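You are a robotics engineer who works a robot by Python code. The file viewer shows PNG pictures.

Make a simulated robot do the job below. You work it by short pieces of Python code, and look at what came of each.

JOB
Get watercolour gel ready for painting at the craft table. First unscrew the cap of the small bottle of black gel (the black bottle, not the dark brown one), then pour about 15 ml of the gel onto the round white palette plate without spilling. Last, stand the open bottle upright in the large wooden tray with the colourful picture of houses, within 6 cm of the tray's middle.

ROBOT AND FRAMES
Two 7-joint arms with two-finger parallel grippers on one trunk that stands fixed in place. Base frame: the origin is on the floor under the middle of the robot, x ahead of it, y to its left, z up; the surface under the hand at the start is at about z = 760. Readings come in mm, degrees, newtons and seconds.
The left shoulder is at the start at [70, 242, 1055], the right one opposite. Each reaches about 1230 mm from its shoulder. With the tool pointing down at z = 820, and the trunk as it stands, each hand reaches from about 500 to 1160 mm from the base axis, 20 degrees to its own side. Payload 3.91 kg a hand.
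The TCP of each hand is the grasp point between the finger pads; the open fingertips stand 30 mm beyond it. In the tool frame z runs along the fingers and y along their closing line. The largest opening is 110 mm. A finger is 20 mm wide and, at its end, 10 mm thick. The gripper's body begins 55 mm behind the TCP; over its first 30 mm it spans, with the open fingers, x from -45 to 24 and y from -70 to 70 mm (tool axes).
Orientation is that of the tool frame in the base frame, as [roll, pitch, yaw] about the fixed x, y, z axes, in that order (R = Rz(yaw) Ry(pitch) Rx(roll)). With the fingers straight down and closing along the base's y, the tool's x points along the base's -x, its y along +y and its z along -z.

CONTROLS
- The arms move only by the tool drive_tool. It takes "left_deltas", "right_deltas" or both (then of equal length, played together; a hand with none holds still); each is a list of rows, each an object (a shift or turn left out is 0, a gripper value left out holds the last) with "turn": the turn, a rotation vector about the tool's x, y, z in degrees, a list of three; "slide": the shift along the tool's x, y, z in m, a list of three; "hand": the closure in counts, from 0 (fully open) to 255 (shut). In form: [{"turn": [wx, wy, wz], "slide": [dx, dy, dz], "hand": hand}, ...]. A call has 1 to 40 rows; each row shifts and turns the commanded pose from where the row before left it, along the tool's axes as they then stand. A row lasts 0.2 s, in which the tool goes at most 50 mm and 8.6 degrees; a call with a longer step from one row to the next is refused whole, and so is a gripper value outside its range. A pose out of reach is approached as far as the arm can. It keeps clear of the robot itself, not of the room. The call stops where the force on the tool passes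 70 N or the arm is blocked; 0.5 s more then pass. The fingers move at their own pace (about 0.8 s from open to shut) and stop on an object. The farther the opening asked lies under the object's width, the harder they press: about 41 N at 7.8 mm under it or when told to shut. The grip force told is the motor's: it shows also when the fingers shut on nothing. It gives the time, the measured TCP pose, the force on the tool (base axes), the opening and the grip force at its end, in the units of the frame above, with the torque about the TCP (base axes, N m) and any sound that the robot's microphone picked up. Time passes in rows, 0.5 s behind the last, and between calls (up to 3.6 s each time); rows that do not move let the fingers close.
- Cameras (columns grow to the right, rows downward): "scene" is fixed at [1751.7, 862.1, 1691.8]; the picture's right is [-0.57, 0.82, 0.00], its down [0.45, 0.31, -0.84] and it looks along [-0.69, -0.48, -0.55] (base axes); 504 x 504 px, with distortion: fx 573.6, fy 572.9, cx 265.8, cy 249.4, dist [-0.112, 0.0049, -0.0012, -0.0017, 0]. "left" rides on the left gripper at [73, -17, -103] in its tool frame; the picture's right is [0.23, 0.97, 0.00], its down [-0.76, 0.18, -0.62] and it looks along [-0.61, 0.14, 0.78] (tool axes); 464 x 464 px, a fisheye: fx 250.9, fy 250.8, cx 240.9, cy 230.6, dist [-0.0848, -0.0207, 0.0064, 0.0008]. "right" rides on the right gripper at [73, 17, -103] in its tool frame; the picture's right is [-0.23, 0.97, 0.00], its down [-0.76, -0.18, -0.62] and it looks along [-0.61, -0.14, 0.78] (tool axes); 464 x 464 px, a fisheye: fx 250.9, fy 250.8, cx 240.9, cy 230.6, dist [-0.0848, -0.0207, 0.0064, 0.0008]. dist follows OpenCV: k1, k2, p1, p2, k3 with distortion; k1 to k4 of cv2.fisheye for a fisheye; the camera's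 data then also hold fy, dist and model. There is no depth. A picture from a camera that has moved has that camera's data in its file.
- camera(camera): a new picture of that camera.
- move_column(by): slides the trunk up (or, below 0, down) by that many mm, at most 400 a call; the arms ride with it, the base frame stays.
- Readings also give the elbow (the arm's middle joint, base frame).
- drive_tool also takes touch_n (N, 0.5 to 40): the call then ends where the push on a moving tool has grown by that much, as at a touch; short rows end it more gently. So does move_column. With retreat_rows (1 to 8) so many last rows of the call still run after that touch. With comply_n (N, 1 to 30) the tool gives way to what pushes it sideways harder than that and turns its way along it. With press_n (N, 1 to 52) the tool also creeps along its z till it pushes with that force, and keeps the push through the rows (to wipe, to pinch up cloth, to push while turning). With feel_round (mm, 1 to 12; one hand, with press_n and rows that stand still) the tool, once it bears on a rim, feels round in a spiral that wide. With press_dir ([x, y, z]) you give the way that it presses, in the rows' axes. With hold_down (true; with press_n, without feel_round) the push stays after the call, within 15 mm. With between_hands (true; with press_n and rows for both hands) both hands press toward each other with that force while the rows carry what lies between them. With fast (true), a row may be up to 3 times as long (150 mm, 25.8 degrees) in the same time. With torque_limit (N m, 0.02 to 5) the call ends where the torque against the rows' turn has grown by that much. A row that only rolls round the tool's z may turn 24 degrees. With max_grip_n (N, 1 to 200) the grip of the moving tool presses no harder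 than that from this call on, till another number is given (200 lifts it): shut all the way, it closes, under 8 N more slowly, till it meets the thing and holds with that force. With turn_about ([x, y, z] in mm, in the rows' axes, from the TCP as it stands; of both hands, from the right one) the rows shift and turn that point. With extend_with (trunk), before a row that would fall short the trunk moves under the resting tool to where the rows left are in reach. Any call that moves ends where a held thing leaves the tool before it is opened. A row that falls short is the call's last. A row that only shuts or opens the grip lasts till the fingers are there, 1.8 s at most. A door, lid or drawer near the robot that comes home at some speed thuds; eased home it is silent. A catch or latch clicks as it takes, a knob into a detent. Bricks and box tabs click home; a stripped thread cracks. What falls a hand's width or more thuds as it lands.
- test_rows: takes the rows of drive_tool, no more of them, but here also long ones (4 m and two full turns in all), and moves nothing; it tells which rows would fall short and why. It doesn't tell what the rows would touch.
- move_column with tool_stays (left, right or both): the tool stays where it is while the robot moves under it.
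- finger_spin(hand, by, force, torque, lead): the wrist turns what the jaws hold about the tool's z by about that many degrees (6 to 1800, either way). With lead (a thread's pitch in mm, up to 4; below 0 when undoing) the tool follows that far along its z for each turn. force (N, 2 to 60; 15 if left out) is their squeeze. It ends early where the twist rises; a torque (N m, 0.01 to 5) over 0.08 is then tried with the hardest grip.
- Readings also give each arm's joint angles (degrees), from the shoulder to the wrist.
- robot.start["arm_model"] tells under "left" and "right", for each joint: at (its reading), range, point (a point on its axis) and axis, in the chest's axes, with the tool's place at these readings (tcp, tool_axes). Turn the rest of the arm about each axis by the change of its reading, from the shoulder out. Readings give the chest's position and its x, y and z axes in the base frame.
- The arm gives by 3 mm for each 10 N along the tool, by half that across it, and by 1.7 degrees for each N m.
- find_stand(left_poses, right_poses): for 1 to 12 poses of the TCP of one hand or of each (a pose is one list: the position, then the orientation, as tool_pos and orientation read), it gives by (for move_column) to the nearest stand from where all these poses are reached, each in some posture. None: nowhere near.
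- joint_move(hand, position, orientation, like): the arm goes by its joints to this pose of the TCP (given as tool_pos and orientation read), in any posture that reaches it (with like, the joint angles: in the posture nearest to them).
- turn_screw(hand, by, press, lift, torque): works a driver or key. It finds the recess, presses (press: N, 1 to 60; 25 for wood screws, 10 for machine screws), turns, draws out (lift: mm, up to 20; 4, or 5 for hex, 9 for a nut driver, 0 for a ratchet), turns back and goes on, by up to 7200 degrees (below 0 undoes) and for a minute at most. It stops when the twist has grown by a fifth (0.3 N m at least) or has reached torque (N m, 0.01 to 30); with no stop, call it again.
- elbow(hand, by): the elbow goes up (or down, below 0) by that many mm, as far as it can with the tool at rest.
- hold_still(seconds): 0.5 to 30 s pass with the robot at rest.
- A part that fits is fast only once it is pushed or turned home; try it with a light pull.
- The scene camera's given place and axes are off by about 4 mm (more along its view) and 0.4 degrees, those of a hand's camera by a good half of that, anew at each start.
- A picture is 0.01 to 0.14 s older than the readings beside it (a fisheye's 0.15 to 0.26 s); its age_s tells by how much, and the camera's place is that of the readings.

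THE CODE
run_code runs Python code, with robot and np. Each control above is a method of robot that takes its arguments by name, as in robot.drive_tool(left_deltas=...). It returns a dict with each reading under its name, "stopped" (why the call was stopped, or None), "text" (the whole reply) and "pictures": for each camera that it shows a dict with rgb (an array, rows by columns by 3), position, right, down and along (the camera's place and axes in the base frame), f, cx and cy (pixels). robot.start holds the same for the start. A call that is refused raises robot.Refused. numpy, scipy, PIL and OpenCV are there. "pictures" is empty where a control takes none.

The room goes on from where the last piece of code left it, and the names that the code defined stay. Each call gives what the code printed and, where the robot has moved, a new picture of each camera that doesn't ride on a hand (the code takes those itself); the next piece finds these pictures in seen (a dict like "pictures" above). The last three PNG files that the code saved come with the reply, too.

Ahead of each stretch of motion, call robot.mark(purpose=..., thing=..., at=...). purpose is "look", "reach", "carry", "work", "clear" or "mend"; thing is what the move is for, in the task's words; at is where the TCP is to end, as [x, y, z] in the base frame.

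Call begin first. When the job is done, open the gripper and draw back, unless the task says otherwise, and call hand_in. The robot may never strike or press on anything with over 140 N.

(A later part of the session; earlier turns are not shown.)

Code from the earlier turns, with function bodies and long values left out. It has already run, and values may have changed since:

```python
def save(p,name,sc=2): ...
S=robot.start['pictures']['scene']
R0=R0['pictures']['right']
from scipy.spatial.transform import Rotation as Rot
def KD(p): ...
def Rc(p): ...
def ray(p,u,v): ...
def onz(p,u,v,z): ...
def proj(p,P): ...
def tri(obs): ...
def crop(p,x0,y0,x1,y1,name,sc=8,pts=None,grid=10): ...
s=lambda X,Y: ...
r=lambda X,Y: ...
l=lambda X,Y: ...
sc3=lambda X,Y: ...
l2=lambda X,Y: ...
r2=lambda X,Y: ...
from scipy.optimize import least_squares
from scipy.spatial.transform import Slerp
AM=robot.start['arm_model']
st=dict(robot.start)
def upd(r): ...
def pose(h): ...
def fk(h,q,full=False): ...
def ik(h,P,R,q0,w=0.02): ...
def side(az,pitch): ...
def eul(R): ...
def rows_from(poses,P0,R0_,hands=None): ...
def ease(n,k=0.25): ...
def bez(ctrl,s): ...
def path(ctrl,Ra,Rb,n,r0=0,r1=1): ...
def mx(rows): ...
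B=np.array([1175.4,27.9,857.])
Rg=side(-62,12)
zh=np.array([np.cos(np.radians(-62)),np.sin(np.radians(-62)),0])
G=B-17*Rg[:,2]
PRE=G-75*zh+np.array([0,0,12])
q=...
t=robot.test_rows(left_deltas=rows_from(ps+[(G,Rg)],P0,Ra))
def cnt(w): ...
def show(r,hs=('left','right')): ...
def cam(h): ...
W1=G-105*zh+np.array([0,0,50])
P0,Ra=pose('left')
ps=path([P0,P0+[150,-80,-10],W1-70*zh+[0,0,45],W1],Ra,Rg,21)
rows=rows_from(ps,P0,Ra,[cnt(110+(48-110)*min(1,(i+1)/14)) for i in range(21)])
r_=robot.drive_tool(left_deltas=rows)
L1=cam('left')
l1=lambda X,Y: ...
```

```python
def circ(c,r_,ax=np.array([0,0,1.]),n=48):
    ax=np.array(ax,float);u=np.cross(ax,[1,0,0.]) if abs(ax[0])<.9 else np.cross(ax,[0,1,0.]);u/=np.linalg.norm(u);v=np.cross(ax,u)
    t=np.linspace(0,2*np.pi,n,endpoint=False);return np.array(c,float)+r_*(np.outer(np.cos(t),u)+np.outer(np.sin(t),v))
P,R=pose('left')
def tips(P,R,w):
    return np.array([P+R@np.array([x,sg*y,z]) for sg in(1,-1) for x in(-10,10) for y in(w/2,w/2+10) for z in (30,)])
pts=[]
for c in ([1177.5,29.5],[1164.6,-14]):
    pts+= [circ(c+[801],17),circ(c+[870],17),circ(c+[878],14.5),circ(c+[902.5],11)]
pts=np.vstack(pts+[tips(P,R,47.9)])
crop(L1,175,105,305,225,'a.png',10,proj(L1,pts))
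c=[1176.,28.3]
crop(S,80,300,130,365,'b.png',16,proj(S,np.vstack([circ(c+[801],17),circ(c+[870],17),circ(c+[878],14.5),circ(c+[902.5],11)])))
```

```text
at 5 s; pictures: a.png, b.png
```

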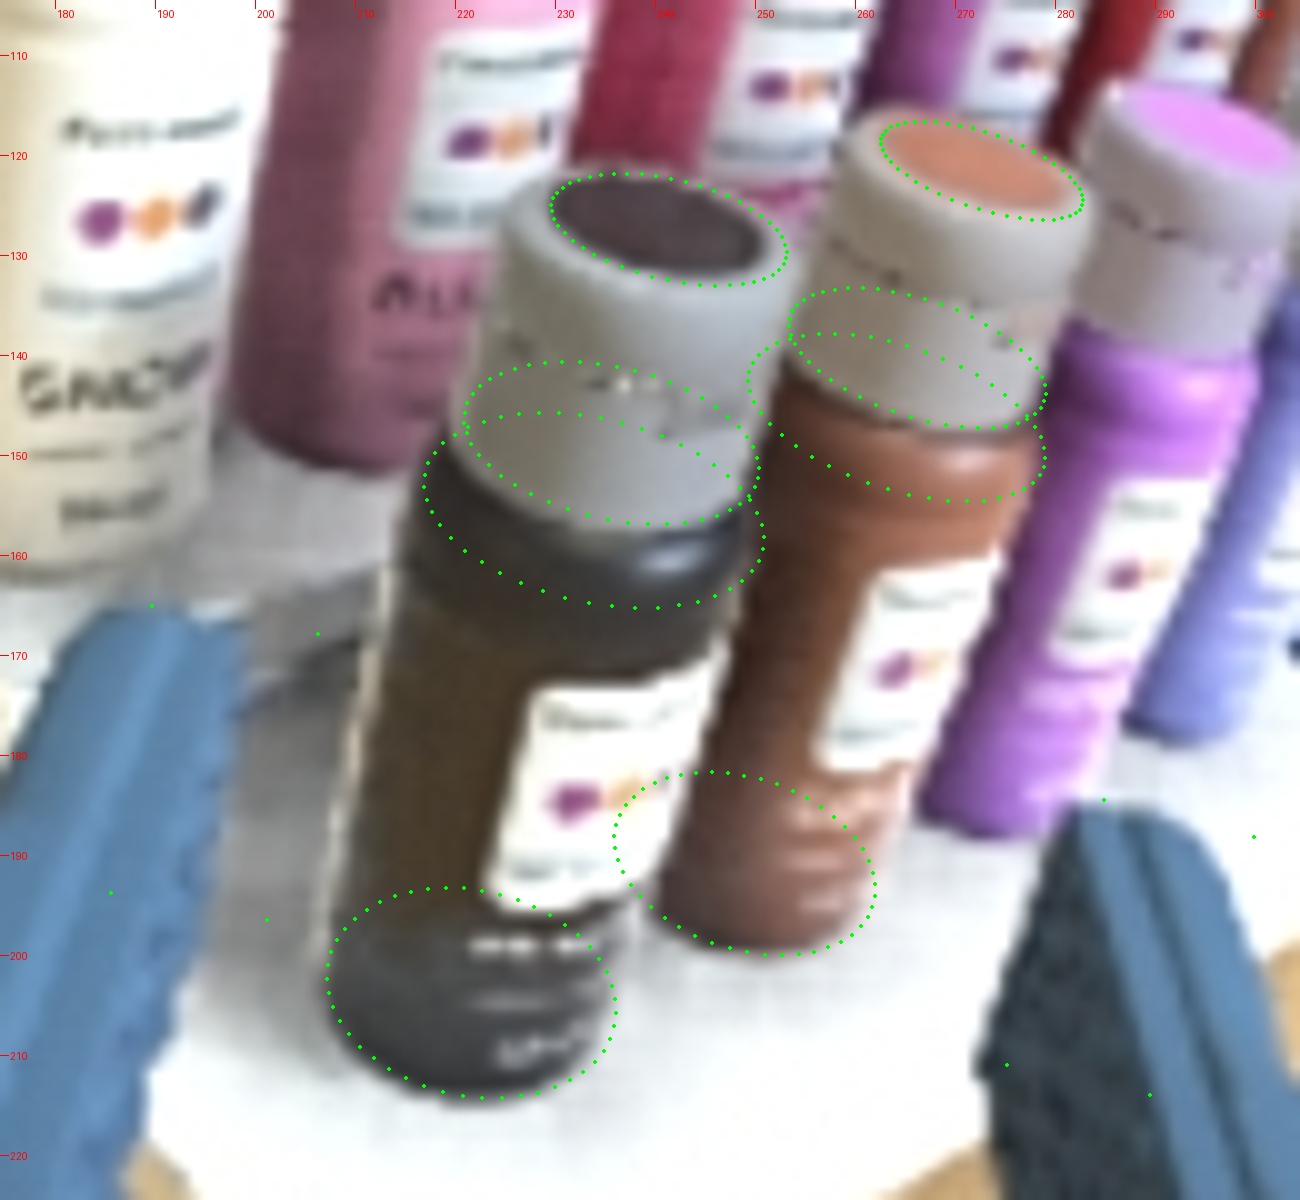

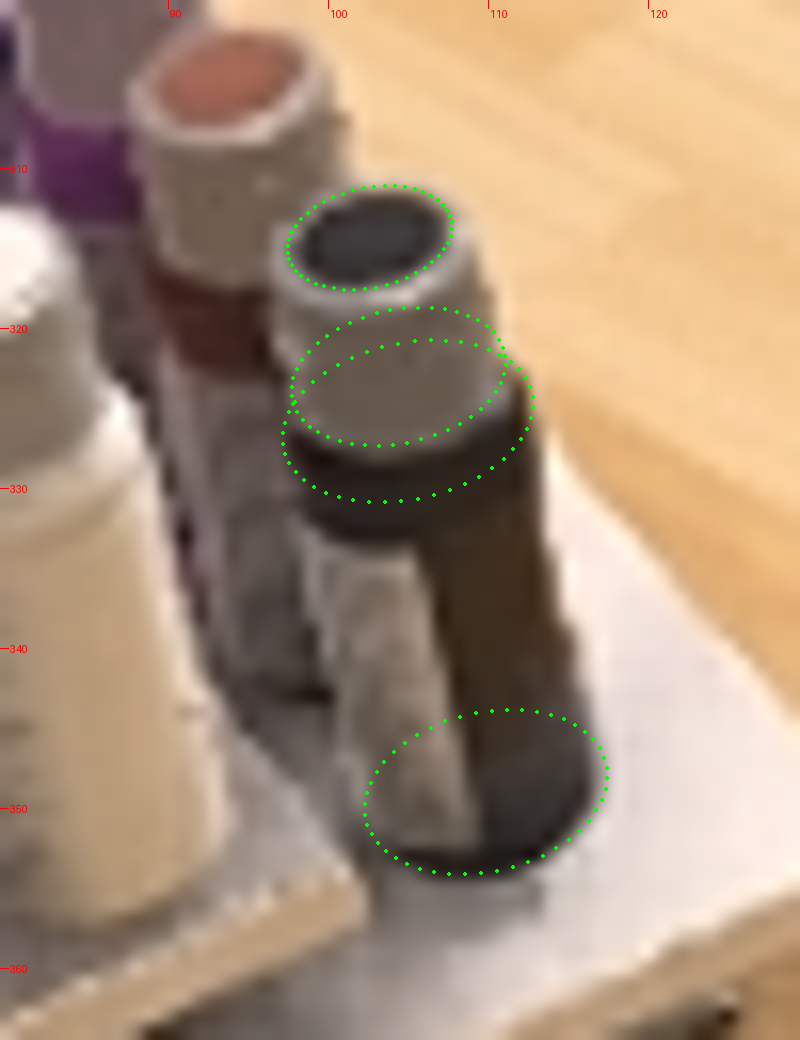

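```python
B=np.array([1175.5,28.4,857.])
AZ=-65
Rg=side(AZ,12);zh=np.array([np.cos(np.radians(AZ)),np.sin(np.radians(AZ)),0])
G=B-17*Rg[:,2]
W2=G-24*zh+[0,0,2]
P0,Ra=pose('left')
ps=path([P0,W2-40*zh+[0,0,8],W2],Ra,Rg,9,0,.7)
rows=rows_from(ps,P0,Ra,[cnt(44)]*9);print(mx(rows),G)
t=robot.test_rows(left_deltas=rows_from(ps+[(G,Rg),(G+[0,0,15],Rg)],P0,Ra));print(t['text'])
if 'every row' in t['text']:
    show(robot.drive_tool(left_deltas=rows),['left'])
    L2=cam('left');P,R=pose('left')
    pts=[]
    for c in ([1178.2,29.8],[1165.3,-13.5]):
        pts+= [circ(c+[801],17),circ(c+[857],17),circ(c+[878],14.5),circ(c+[902.5],11)]
    crop(L2,150,90,330,280,'a.png',7,proj(L2,np.vstack(pts+[tips(P,R,44)])))
```

```text
(np.float64(14.43898048894685), np.float64(0.5787912711293336)) [1168.47248834   43.47054739  860.53449874]
every row is in reach
t 7.4 stopped None
left tool_pos=[1158.2, 64.9, 861.5] orientation=[179.7, -78.0, -64.7] contact_force=[0.7, 0.1, -0.3] torque=[-0.01, -0.01, -0.01] gripper_width=44.2 finger_force=0.0 joint angles=[72.6, 14.9, -58.1, 37.6, 130.9, -49.3, 102.7] elbow=[581.9, 352.6, 913.7]
at 7 s; pictures: scene, a.png
```

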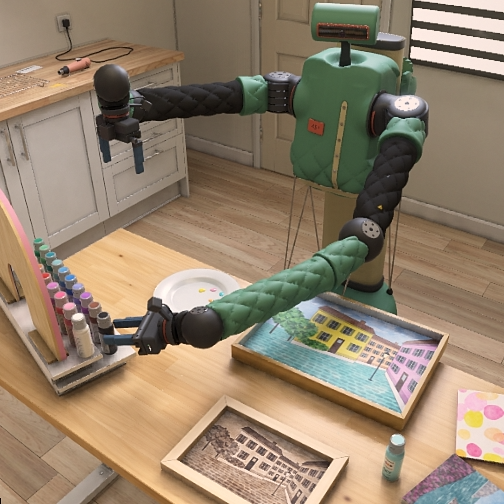

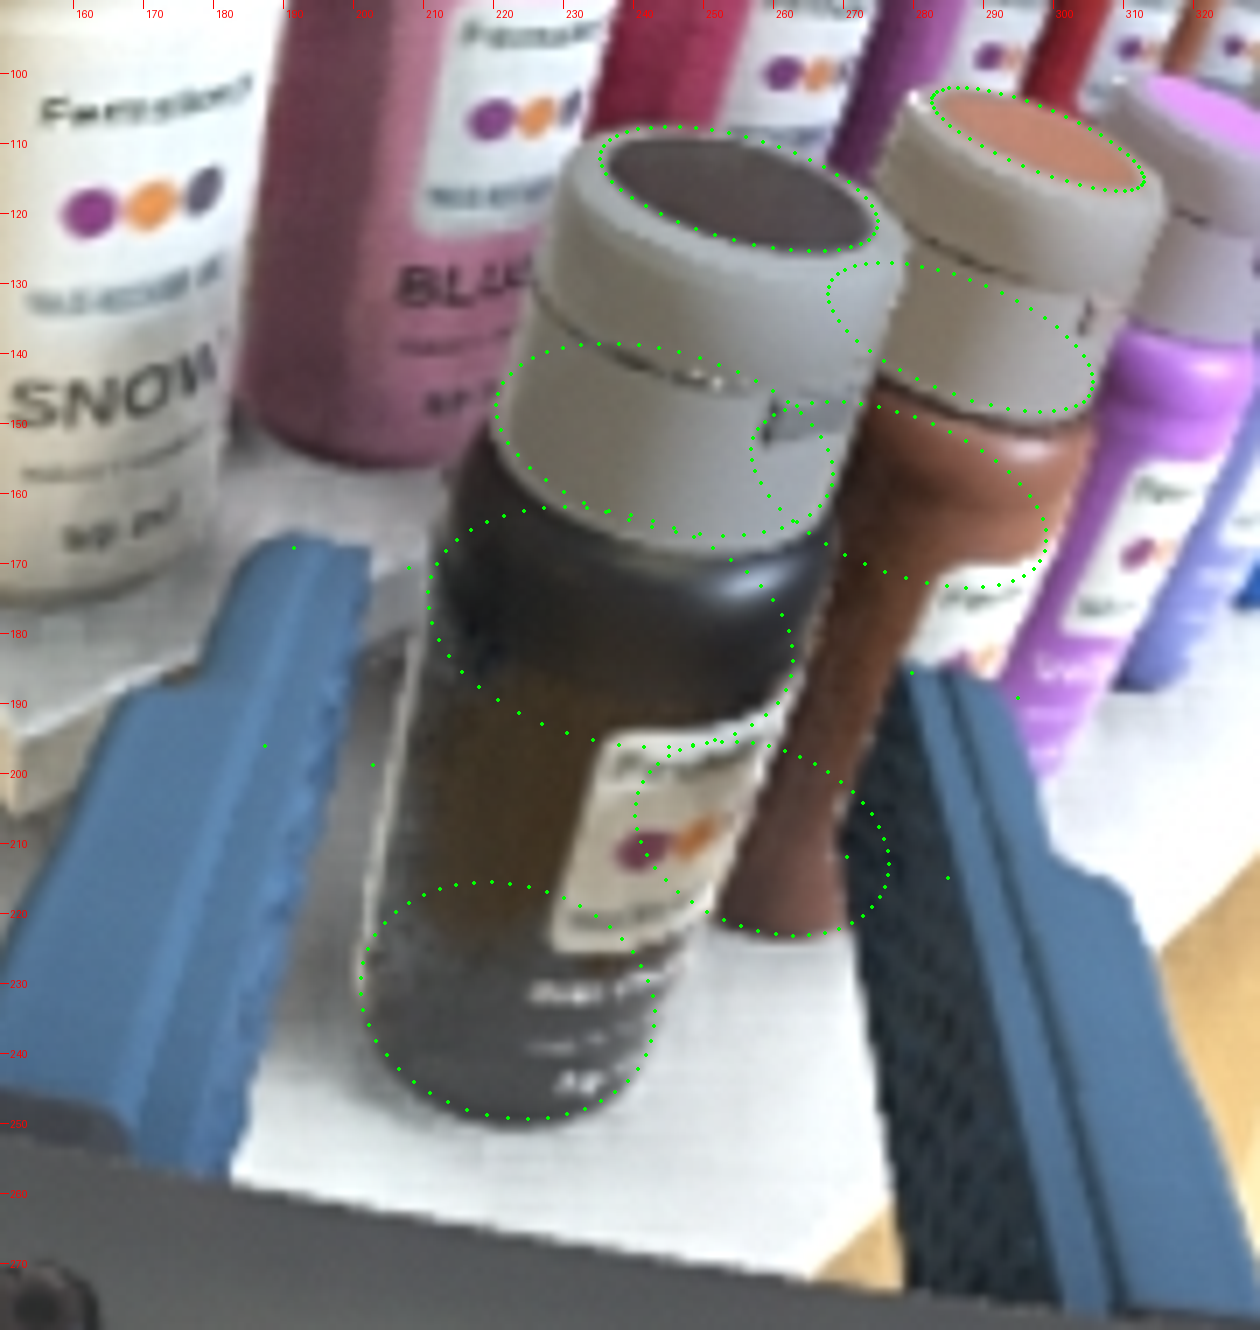

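```python
r_=robot.hold_still(seconds=4);print(r_['text']);upd(r_);tare=np.array(r_['left_contact_force'])
P0,Ra=pose('left')
G2=G+[0.3,0.2,0.3]
ps=path([W2,G2],Rg,Rg,4)
rows=rows_from(ps,W2,Rg)+[{'hand':255}]
show(robot.drive_tool(left_deltas=rows),['left'])
L3=cam('left');P,R=pose('left')
pts=[]
for c in ([1178.2,29.8],[1165.3,-13.5]):
    pts+= [circ(c+[801],17),circ(c+[878],14.5),circ(c+[902.5],11)]
crop(L3,150,90,340,290,'a.png',6,proj(L3,np.vstack(pts)))
```

```text
time: 11.4
left_tool_pos: [1158.1, 64.8, 861.6]
left_orientation: [179.7, -77.9, -64.7]
left_contact_force: [0.0, 0.8, -0.5]
left_mean force: [-0.03, 0.1, 0.09]
left_torque: [-0.01, 0.0, 0.0]
left_gripper_width: 44.2
left_finger_force: 0.0
left_joint angles: [72.6, 15.0, -58.1, 37.6, 130.9, -49.2, 102.7]
left_elbow: [582.2, 351.5, 917.5]
right_tool_pos: [863.4, -202.9, 1102.4]
right_orientation: [-180.0, -0.1, 180.0]
right_contact_force: [-0.4, 0.3, 0.5]
right_mean force: [0.09, -0.13, -0.04]
right_torque: [-0.01, -0.01, 0.01]
right_gripper_width: 110.1
right_finger_force: 0.0
right_joint angles: [91.8, 34.8, -65.2, 85.0, 88.6, -115.5, 50.1]
right_elbow: [531.7, -521.7, 1088.7]
trunk travel left (down, up): [-500.0, 440.0]
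chest position: [12.3, -1.5, 1055.9]
chest axes: [[0.9999, 0.0, -0.0124], [0.0, 1.0, 0.0009], [0.0124, -0.0009, 0.9999]]
t 14.1 stopped None
left tool_pos=[1169.2, 44.1, 860.8] orientation=[178.9, -78.0, -64.1] contact_force=[-0.4, -0.4, 1.6] torque=[-0.05, 0.0, 0.06] gripper_width=29.9 finger_force=41.4 joint angles=[73.7, 11.4, -57.2, 32.2, 130.6, -50.6, 100.9] elbow=[592.1, 318.4, 923.1]
at 14 s; pictures: scene, a.png
```

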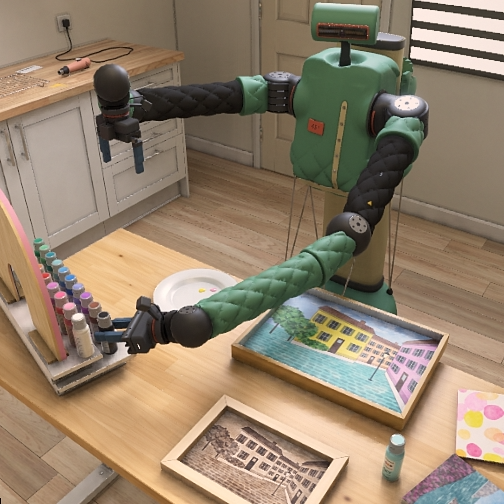

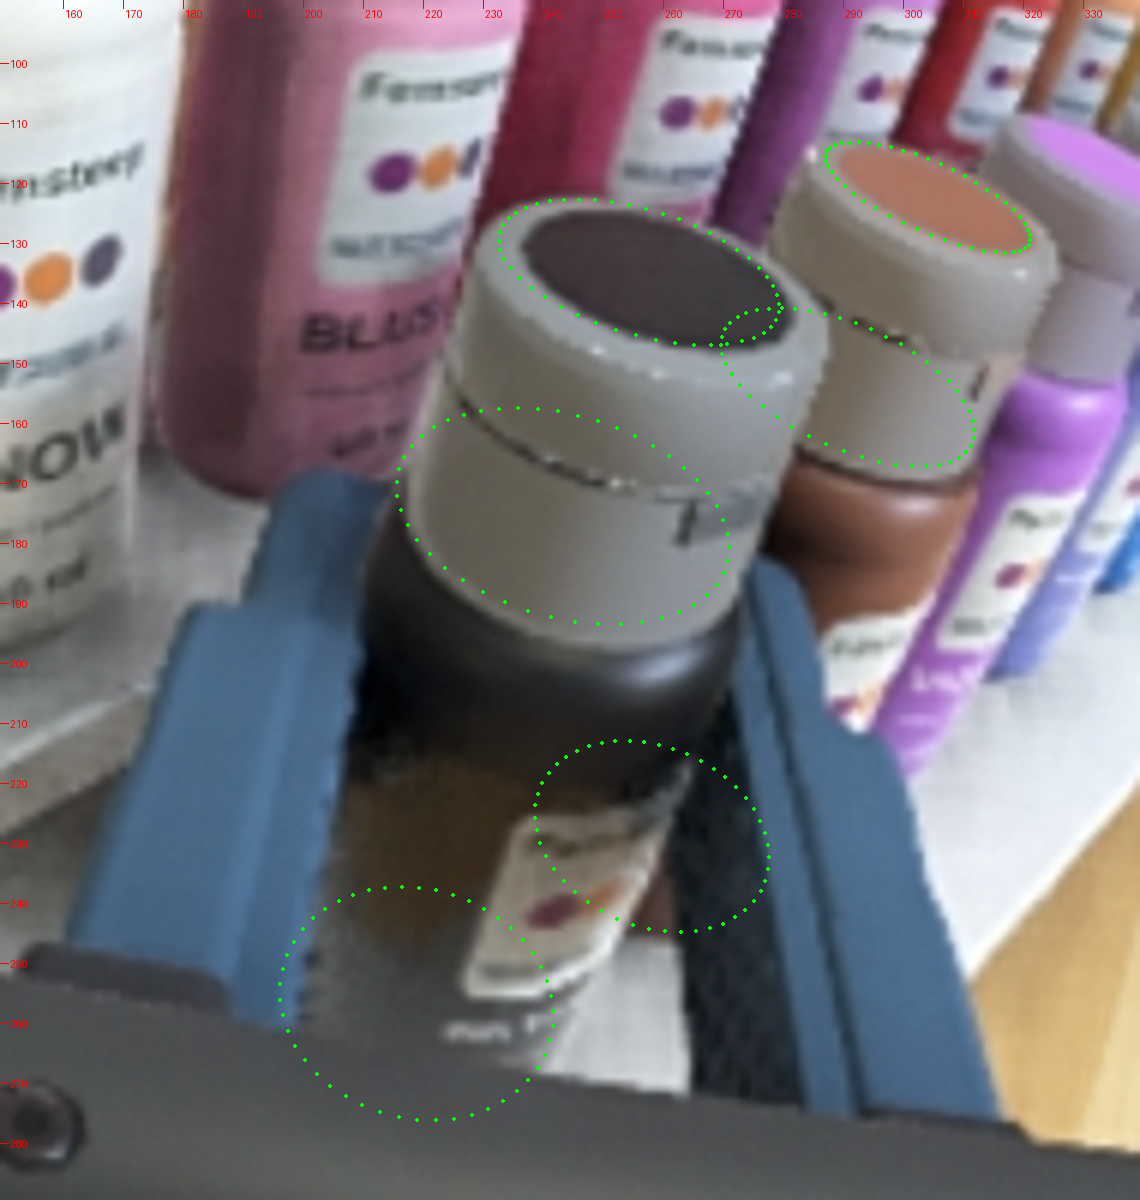

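```python
S3=seen['scene'];P,R=pose('left')
Bt=R.T@(np.array([1175.0,28.0,902.3])-P); bt=R.T@np.array([0,0,1.]);print('cap top in tool',Bt,bt)
box=np.array([P+R@np.array([x,y,z]) for x in(-45,24) for y in(-70,70) for z in(-55,-85)]+[P+R@np.array([73,-17,-103])])
crop(S3,90,280,230,380,'a.png',9,proj(S3,box))
up=np.array([0,0,1.])
def tiltR(R0_,azp,ang):
    a=np.radians(azp);d=np.array([np.cos(a),np.sin(a),0]);return Rot.from_rotvec(np.cross(up,d)*np.radians(ang)).as_matrix()@R0_
q=np.array(st['left_joint angles'])
for az,azp in((-65,-110),(-50,-100),(-50,-110)):
  Ru=side(az,12);qq=q
  for ang,z in((0,925),(30,900),(60,860),(90,820),(110,812),(130,810)):
    Rt=tiltR(Ru,azp,ang);Pt=np.array([890,35,z])-Rt@Bt
    qq,e=ik('left',Pt,Rt,qq);print(az,azp,ang,Pt.round(0),qq.round(0),round(e,1),fk('left',qq,True)[2][3].round(0))
```

```text
cap top in tool [44.1310195   1.66084964  8.04951529] [ 0.9781476   0.00399137 -0.20787338]
-65 -110 0 [884.  51. 884.] [ 72.  44. -79.  97. 126. -18. 130.] 0.0 [468. 588. 936.]
-65 -110 30 [891.  69. 871.] [ 83.  44. -89.  99.  86. -28. 154.] 0.0 [ 483.  588. 1006.]
-65 -110 60 [894.  79. 851.] [ 88.  41. -95. 101.  60. -45. 160.] 0.0 [ 504.  566. 1041.]
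-65 -110 90 [894.  78. 833.] [  93.   35. -104.  103.   43.  -63.  159.] 0.0 [ 534.  521. 1073.]
-65 -110 110 [892.  71. 839.] [  97.   30. -110.  103.   35.  -75.  156.] 0.0 [ 556.  479. 1100.]
-65 -110 130 [888.  61. 847.] [ 100.   24. -117.  103.   28.  -86.  151.] 0.0 [ 575.  429. 1127.]
-50 -100 0 [880.  49. 884.] [ 38.  24. -29. 103.  59. -46. 166.] 0.0 [403. 443. 680.]
-50 -100 30 [884.  68. 870.] [ 45.  29. -38. 105.  47. -60. 161.] 0.0 [435. 482. 737.]
-50 -100 60 [885.  78. 850.] [ 52.  31. -48. 105.  34. -73. 153.] 0.0 [464. 493. 783.]
-50 -100 90 [885.  78. 832.] [ 59.  30. -61. 104.  19. -85. 144.] 0.0 [495. 482. 822.]
-50 -100 110 [884.  71. 838.] [ 64.  28. -70. 103.  10. -94. 137.] 0.0 [519. 465. 853.]
-50 -100 130 [882.  61. 846.] [  69.   26.  -79.  102.    2. -101.  128.] 0.0 [542. 446. 885.]
-50 -110 0 [880.  49. 884.] [ 38.  24. -29. 103.  59. -46. 166.] 0.0 [403. 443. 680.]
-50 -110 30 [887.  67. 869.] [ 44.  29. -37. 105.  47. -54. 158.] 0.0 [426. 483. 727.]
-50 -110 60 [891.  78. 848.] [ 49.  32. -46. 106.  31. -63. 148.] 0.0 [444. 500. 762.]
-50 -110 90 [891.  79. 830.] [ 53.  32. -57. 106.  13. -70. 139.] 0.0 [463. 500. 788.]
-50 -110 110 [889.  73. 836.] [ 57.  32. -64. 107.   3. -76. 131.] 0.0 [480. 495. 810.]
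-50 -110 130 [886.  64. 844.] [ 61.  31. -72. 106.  -8. -81. 122.] 0.0 [498. 487. 832.]
at 14 s; pictures: a.png
```

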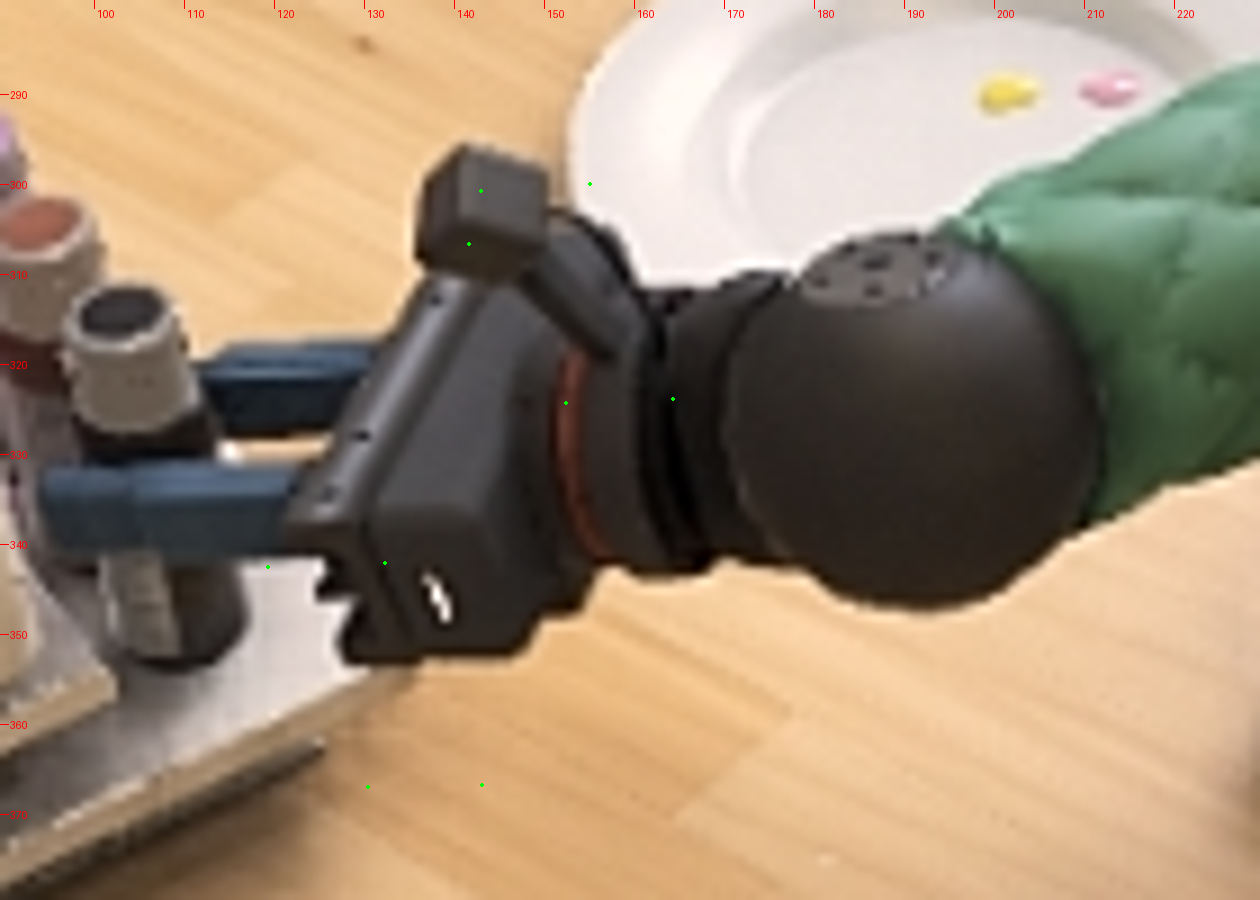

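```python
def cmdpose(h): return pose(h)
PL,RL=pose('left');PR,RR=pose('right')
Ru=side(-70,12)
CAP=np.array([920.,20.,945.])
U=CAP-Ru@Bt
n=17
psl=path([PL,PL+[-12,12,45],PL+[-110,25,55],U],RL,Ru,n,.2,1)
Rd=np.array([[-1,0,0],[0,1,0],[0,0,-1.]])
PRE_R=CAP+[0,0,62]
psr=path([PR,PR+[20,90,0],PRE_R+[0,0,60],PRE_R],RR,Rd,n)
rl=rows_from(psl,PL,RL);rr=rows_from(psr,PR,RR,[cnt(110+(44-110)*min(1,(i+1)/12)) for i in range(n)])
print(mx(rl),mx(rr),U)
t=robot.test_rows(left_deltas=rl,right_deltas=rr);print(t['text'])
if 'every row' in t['text']:
    robot.mark(purpose='carry',thing='small bottle of black gel, to the other hand for unscrewing',at=U.round().tolist())
    r_=robot.drive_tool(left_deltas=rl,right_deltas=rr);print(r_['text']);upd(r_)
    L4=cam('left');R4=cam('right');save(L4,'l.png');save(R4,'r.png')
```

```text
(np.float64(27.195402561052948), np.float64(0.43305542397177876)) (np.float64(22.6271074791731), np.float64(0.007173575879552977)) [915.72959735  36.58883434 903.50693749]
every row is in reach
time: 18.7
left_tool_pos: [917.1, 33.4, 902.7]
left_orientation: [-178.2, -78.1, -71.6]
left_contact_force: [1.0, 0.3, -0.2]
left_torque: [-0.01, -0.04, -0.03]
left_gripper_width: 29.9
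left_finger_force: 41.3
left_joint angles: [68.2, 39.0, -69.3, 91.5, 121.8, -28.0, 129.4]
left_elbow: [483.0, 555.6, 902.8]
right_tool_pos: [918.3, 23.8, 1006.3]
right_orientation: [-180.0, 0.1, 179.9]
right_contact_force: [0.0, -0.5, 0.2]
right_torque: [0.01, 0.0, 0.0]
right_gripper_width: 44.1
right_finger_force: 0.0
right_joint angles: [97.1, 16.8, -84.5, 71.5, 93.5, -98.9, 55.3]
right_elbow: [595.8, -363.1, 1127.6]
left joints allow a turn about the tool's z of: [310.0, -70.0]
right joints allow a turn about the tool's z of: [120.0, -220.0]
trunk travel left (down, up): [-500.0, 440.0]
chest position: [12.4, 1.5, 1055.5]
chest axes: [[0.9999, 0.0, -0.0117], [0.0, 1.0, -0.0016], [0.0117, 0.0016, 0.9999]]
at 19 s; pictures: scene, l.png, r.png
```

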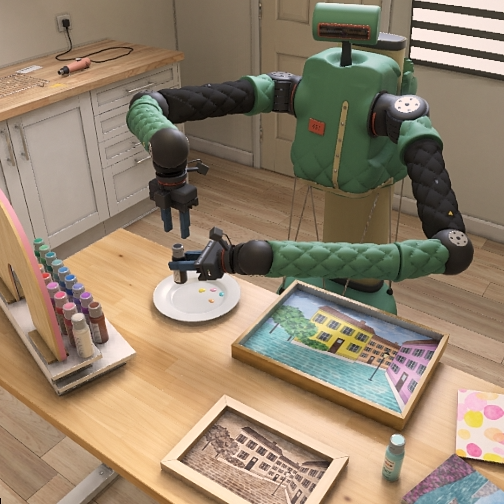

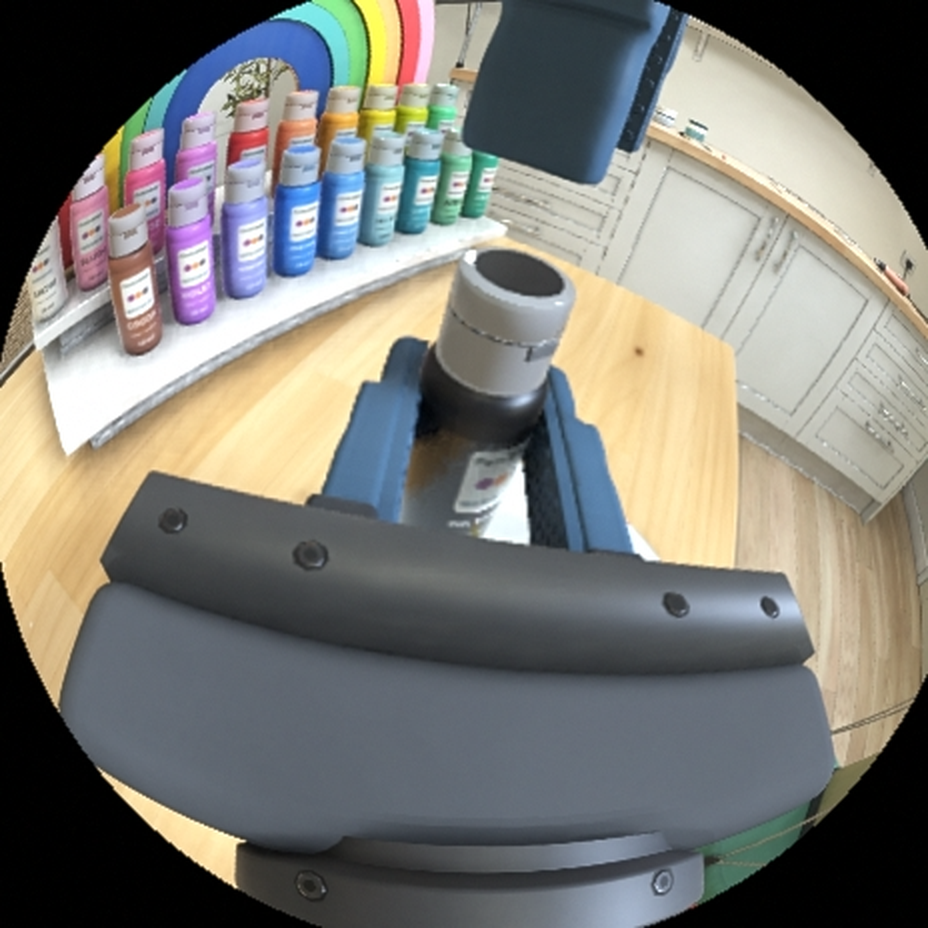

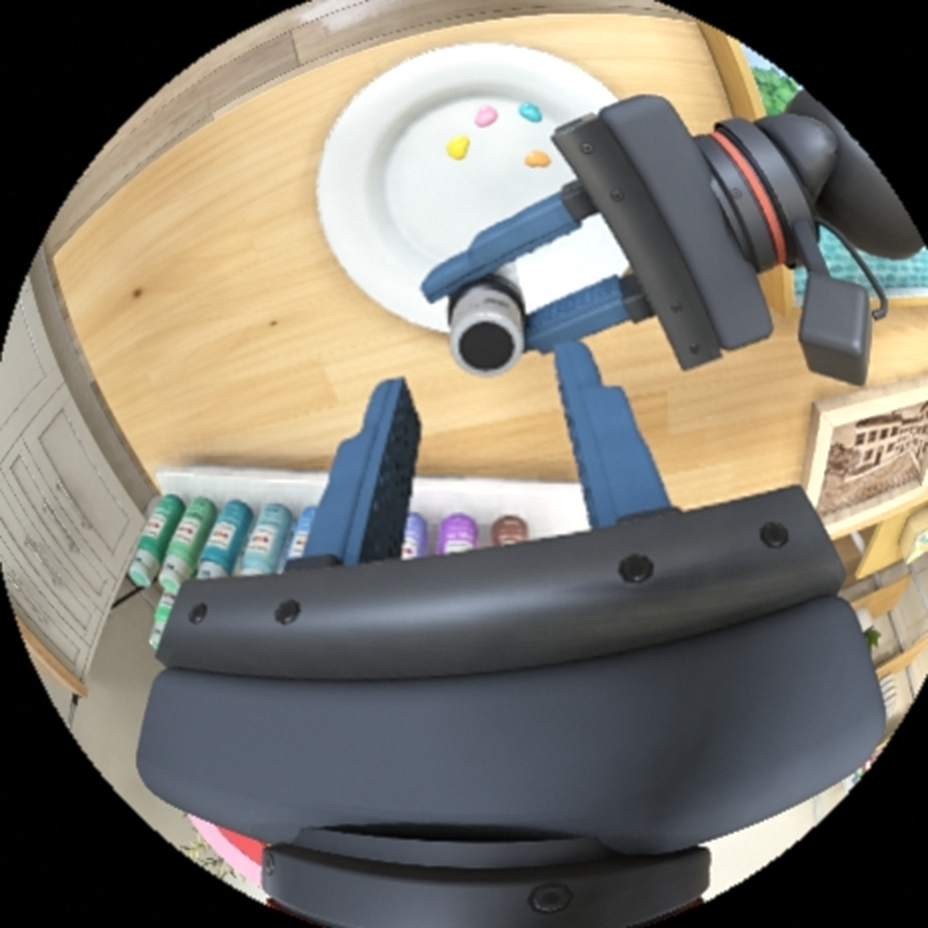

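```python
r_=robot.hold_still(seconds=0.5);show(r_)
L4=cam('left');R4=cam('right');S4=cam('scene')
def darkc(p,u,v,rad,thr=95):
    from scipy import ndimage as nd
    g=p['rgb'].astype(float).mean(2);lab,_=nd.label(g<thr);m=lab==lab[int(v),int(u)]
    yy,xx=np.nonzero(m);k=(np.hypot(xx-u,yy-v)<rad);return xx[k].mean(),yy[k].mean(),k.sum(),m.sum()
a=darkc(L4,259,136,30);b=darkc(R4,243,173,20);print(a,b)
PL,RL=pose('left');PR,RR=pose('right')
print('model',PL+RL@Bt,RL@bt)
print(tri([(L4,a[0],a[1]),(R4,b[0],b[1])]))
c=PL+RL@Bt
print('R on z',onz(R4,b[0],b[1],c[2]),'L on z',onz(L4,a[0],a[1],c[2]))
crop(R4,180,120,330,250,'a.png',8,proj(R4,np.vstack([circ(c,11),circ(c-[0,0,25],14.5),tips(PR,RR,44.1),tips(PL,RL,29.9)])))
crop(L4,190,40,350,230,'b.png',6,proj(L4,np.vstack([circ(c,11),circ(c-[0,0,25],14.5),tips(PR,RR,44.1)])))
crop(S4,150,200,230,300,'c.png',10,proj(S4,np.vstack([circ(c,11),circ(c-[0,0,101],17),tips(PR,RR,44.1)])))
```

```text
t 19.2 stopped None
left tool_pos=[917.3, 33.5, 902.5] orientation=[-178.2, -78.1, -71.5] contact_force=[-0.1, 0.0, -0.4] torque=[-0.05, -0.02, -0.01] gripper_width=29.9 finger_force=41.5 joint angles=[68.2, 39.0, -69.3, 91.5, 121.8, -28.0, 129.4] elbow=[483.0, 555.6, 902.8]
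right tool_pos=[918.3, 23.6, 1006.2] orientation=[-180.0, 0.0, 179.9] contact_force=[0.5, -0.3, -0.2] torque=[0.05, 0.0, 0.01] gripper_width=44.1 finger_force=0.0 joint angles=[97.1, 16.8, -84.5, 71.5, 93.5, -98.9, 55.4] elbow=[595.8, -363.1, 1127.6]
(np.float64(259.25212464589237), np.float64(136.23654390934846), np.int64(706), np.int64(706)) (np.float64(242.5944333996024), np.float64(172.79324055666004), np.int64(503), np.int64(503))
model [921.36722409  16.9095295  944.01281702] [-0.01044642 -0.00192962  0.99994357]
(array([923.5,  21.1, 941.8]), [0.5, 0.5])
R on z [922.01208448  21.33314566 944.01281702] L on z [923.15770306  24.96504993 944.01281702]
at 19 s; pictures: scene, a.png, b.png, c.png
```

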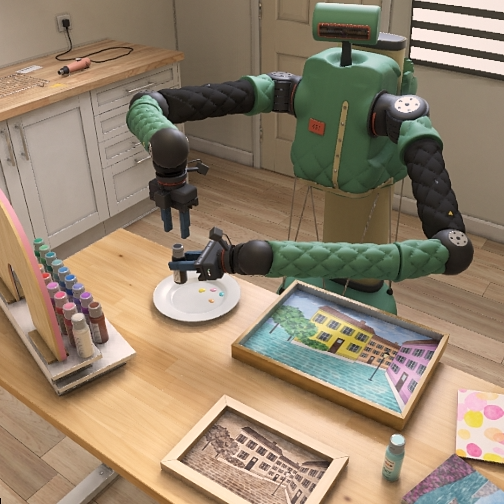

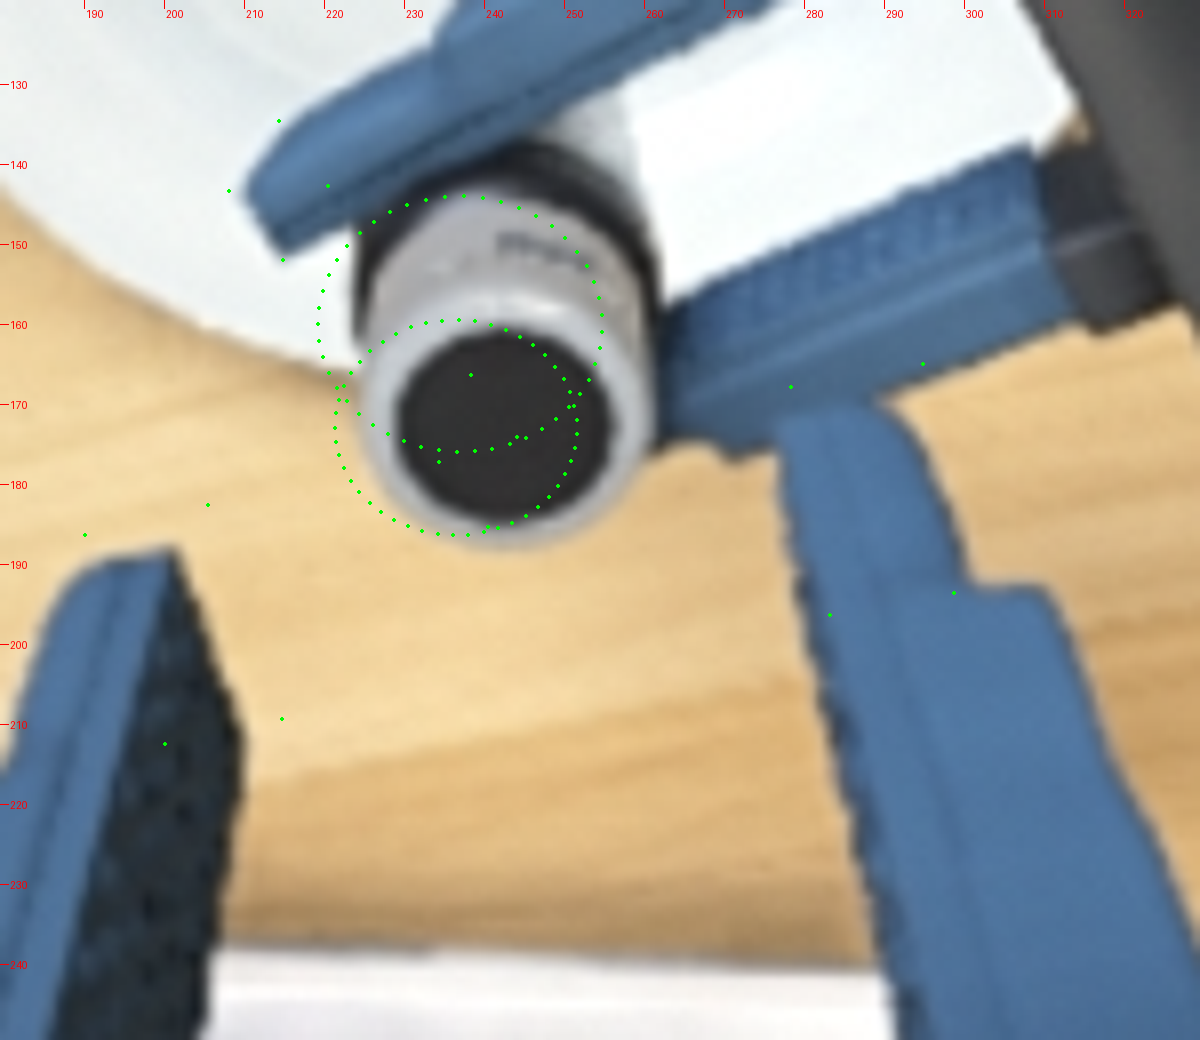

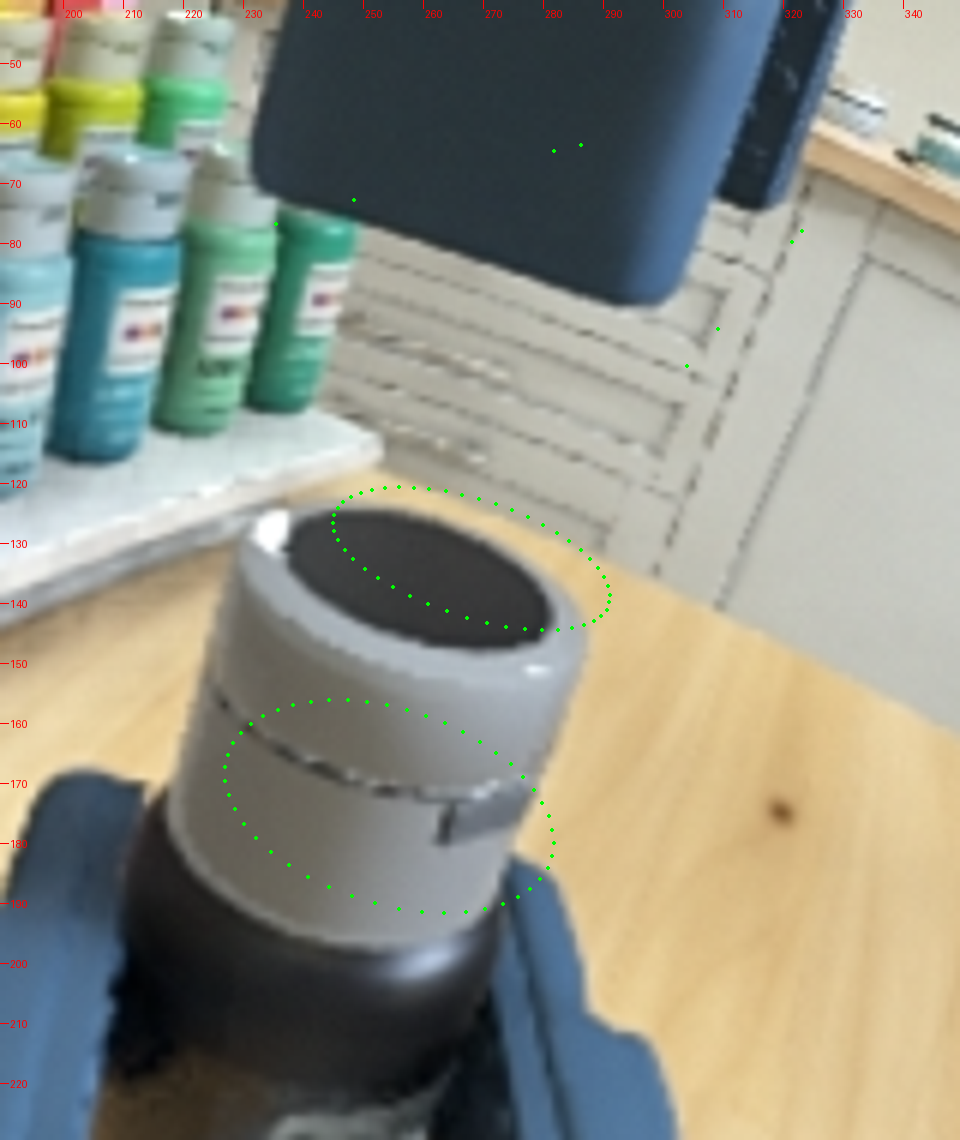

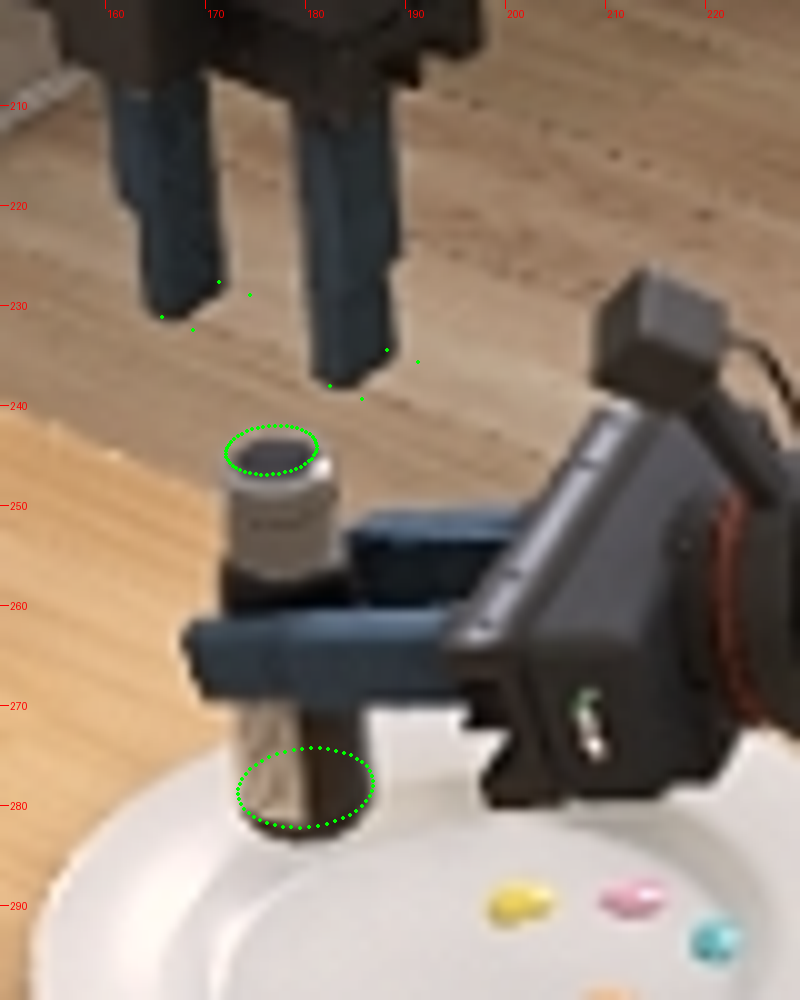

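```python
PR,RR=pose('right')
T=np.array([921.2,23.3,952.5])
robot.mark(purpose='reach',thing='cap of the black bottle',at=T.round().tolist())
ps=path([PR,[T[0],T[1],PR[2]-20],T],RR,RR,5)
show(robot.drive_tool(right_deltas=rows_from(ps,PR,RR,[cnt(40)]*5)))
L5=cam('left');R5=cam('right');S5=seen['scene']
crop(R5,170,140,320,290,'a.png',6);crop(L5,170,60,350,260,'b.png',5)
```

```text
t 21.1 stopped None
left tool_pos=[917.3, 33.6, 902.4] orientation=[-178.2, -78.1, -71.5] contact_force=[0.2, -0.3, -0.7] torque=[0.0, -0.04, 0.02] gripper_width=29.9 finger_force=40.9 joint angles=[68.2, 39.0, -69.3, 91.5, 121.8, -28.0, 129.4] elbow=[483.0, 555.6, 902.8]
right tool_pos=[923.2, 20.4, 952.2] orientation=[-179.9, 0.0, 179.9] contact_force=[-0.6, -0.2, -1.2] torque=[-0.02, 0.01, 0.01] gripper_width=40.0 finger_force=0.1 joint angles=[93.8, 17.1, -85.1, 72.0, 91.0, -96.5, 55.2] elbow=[597.8, -366.6, 1093.2]
at 21 s; pictures: scene, a.png, b.png
```

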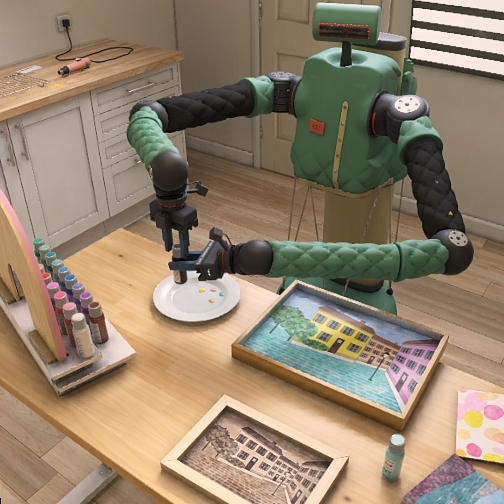

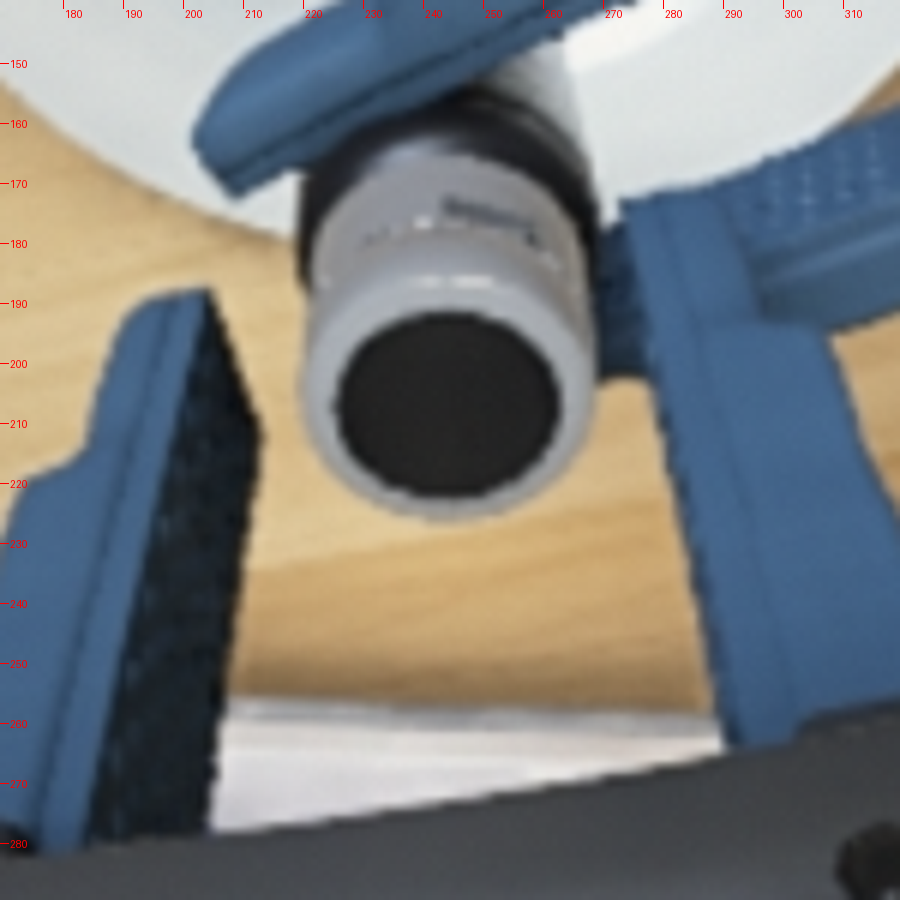

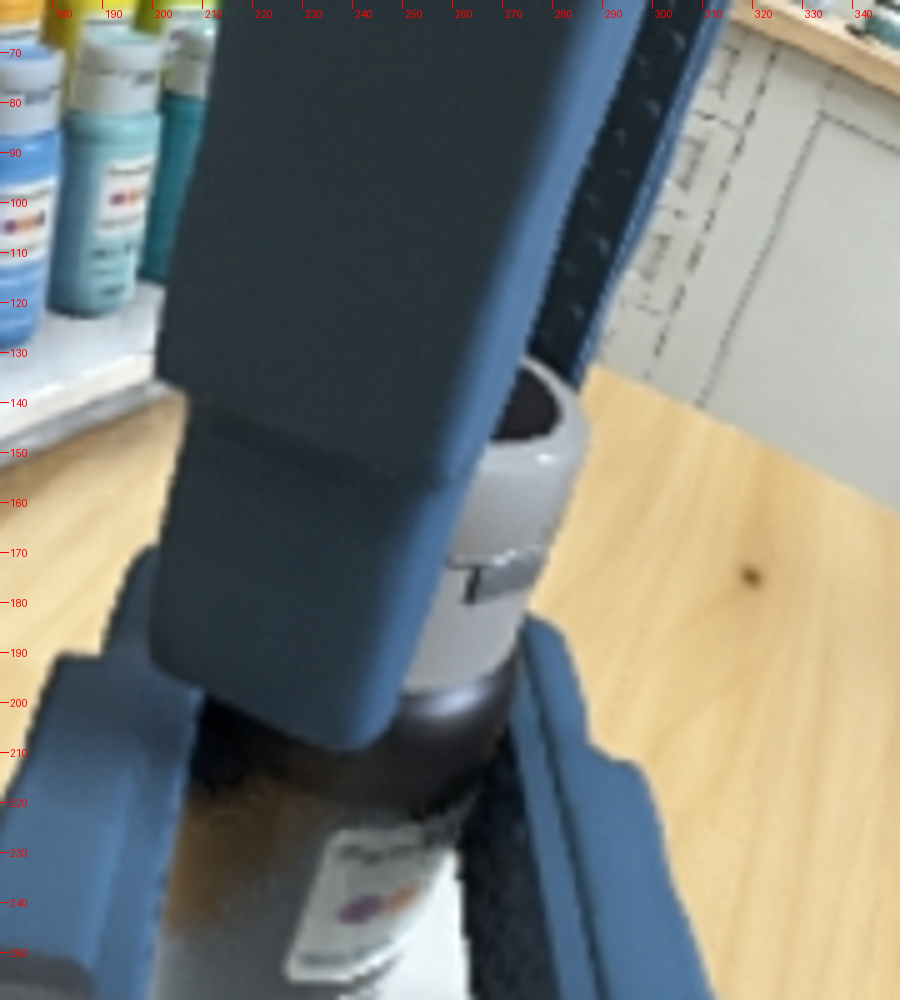

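```python
PR,RR=pose('right')
b=darkc(R5,244,207,30);print(b)
for z in (941,943,945):
    print(z,onz(R5,b[0],b[1],z)-PR, 'r est',np.sqrt(b[2]/np.pi))
# stereo from two right pictures
b4=darkc(R4,243,173,20)
print(tri([(R4,b4[0],b4[1]),(R5,b[0],b[1])]))
# finger tip corners in right camera
for w,p,(ul,vl),(ur,vr),(ul2,vl2) in((40,R5,(204.3,187.5),(272.7,172.7),(213,211.5)),):
    for nm,(u,v),y in(('L+x',(ul,vl),-w/2),('R+x',(ur,vr),w/2),('L-x',(ul2,vl2),-w/2)):
        print(nm,(RR.T@(onz(p,u,v,PR[2]-30)-PR)).round(1))
crop(S5,150,220,210,290,'c.png',12,proj(S5,np.vstack([tips(PR,RR,40)])))
```

```text
(np.float64(244.16576964477935), np.float64(207.09795479009688), np.int64(929), np.int64(929))
941 [ -1.37903983   1.93403742 -11.2       ] r est 17.19621714984844
943 [-2.66236075  2.20936189 -9.2       ] r est 17.19621714984844
945 [-3.94568167  2.48468637 -7.2       ] r est 17.19621714984844
(array([928. ,  20.5, 931.2]), [0.5, 0.5])
L+x [  8.9 -20.9  30. ]
R+x [ 9.4 21.1 30. ]
L-x [ -9.4 -20.8  30. ]
at 21 s; pictures: c.png
```

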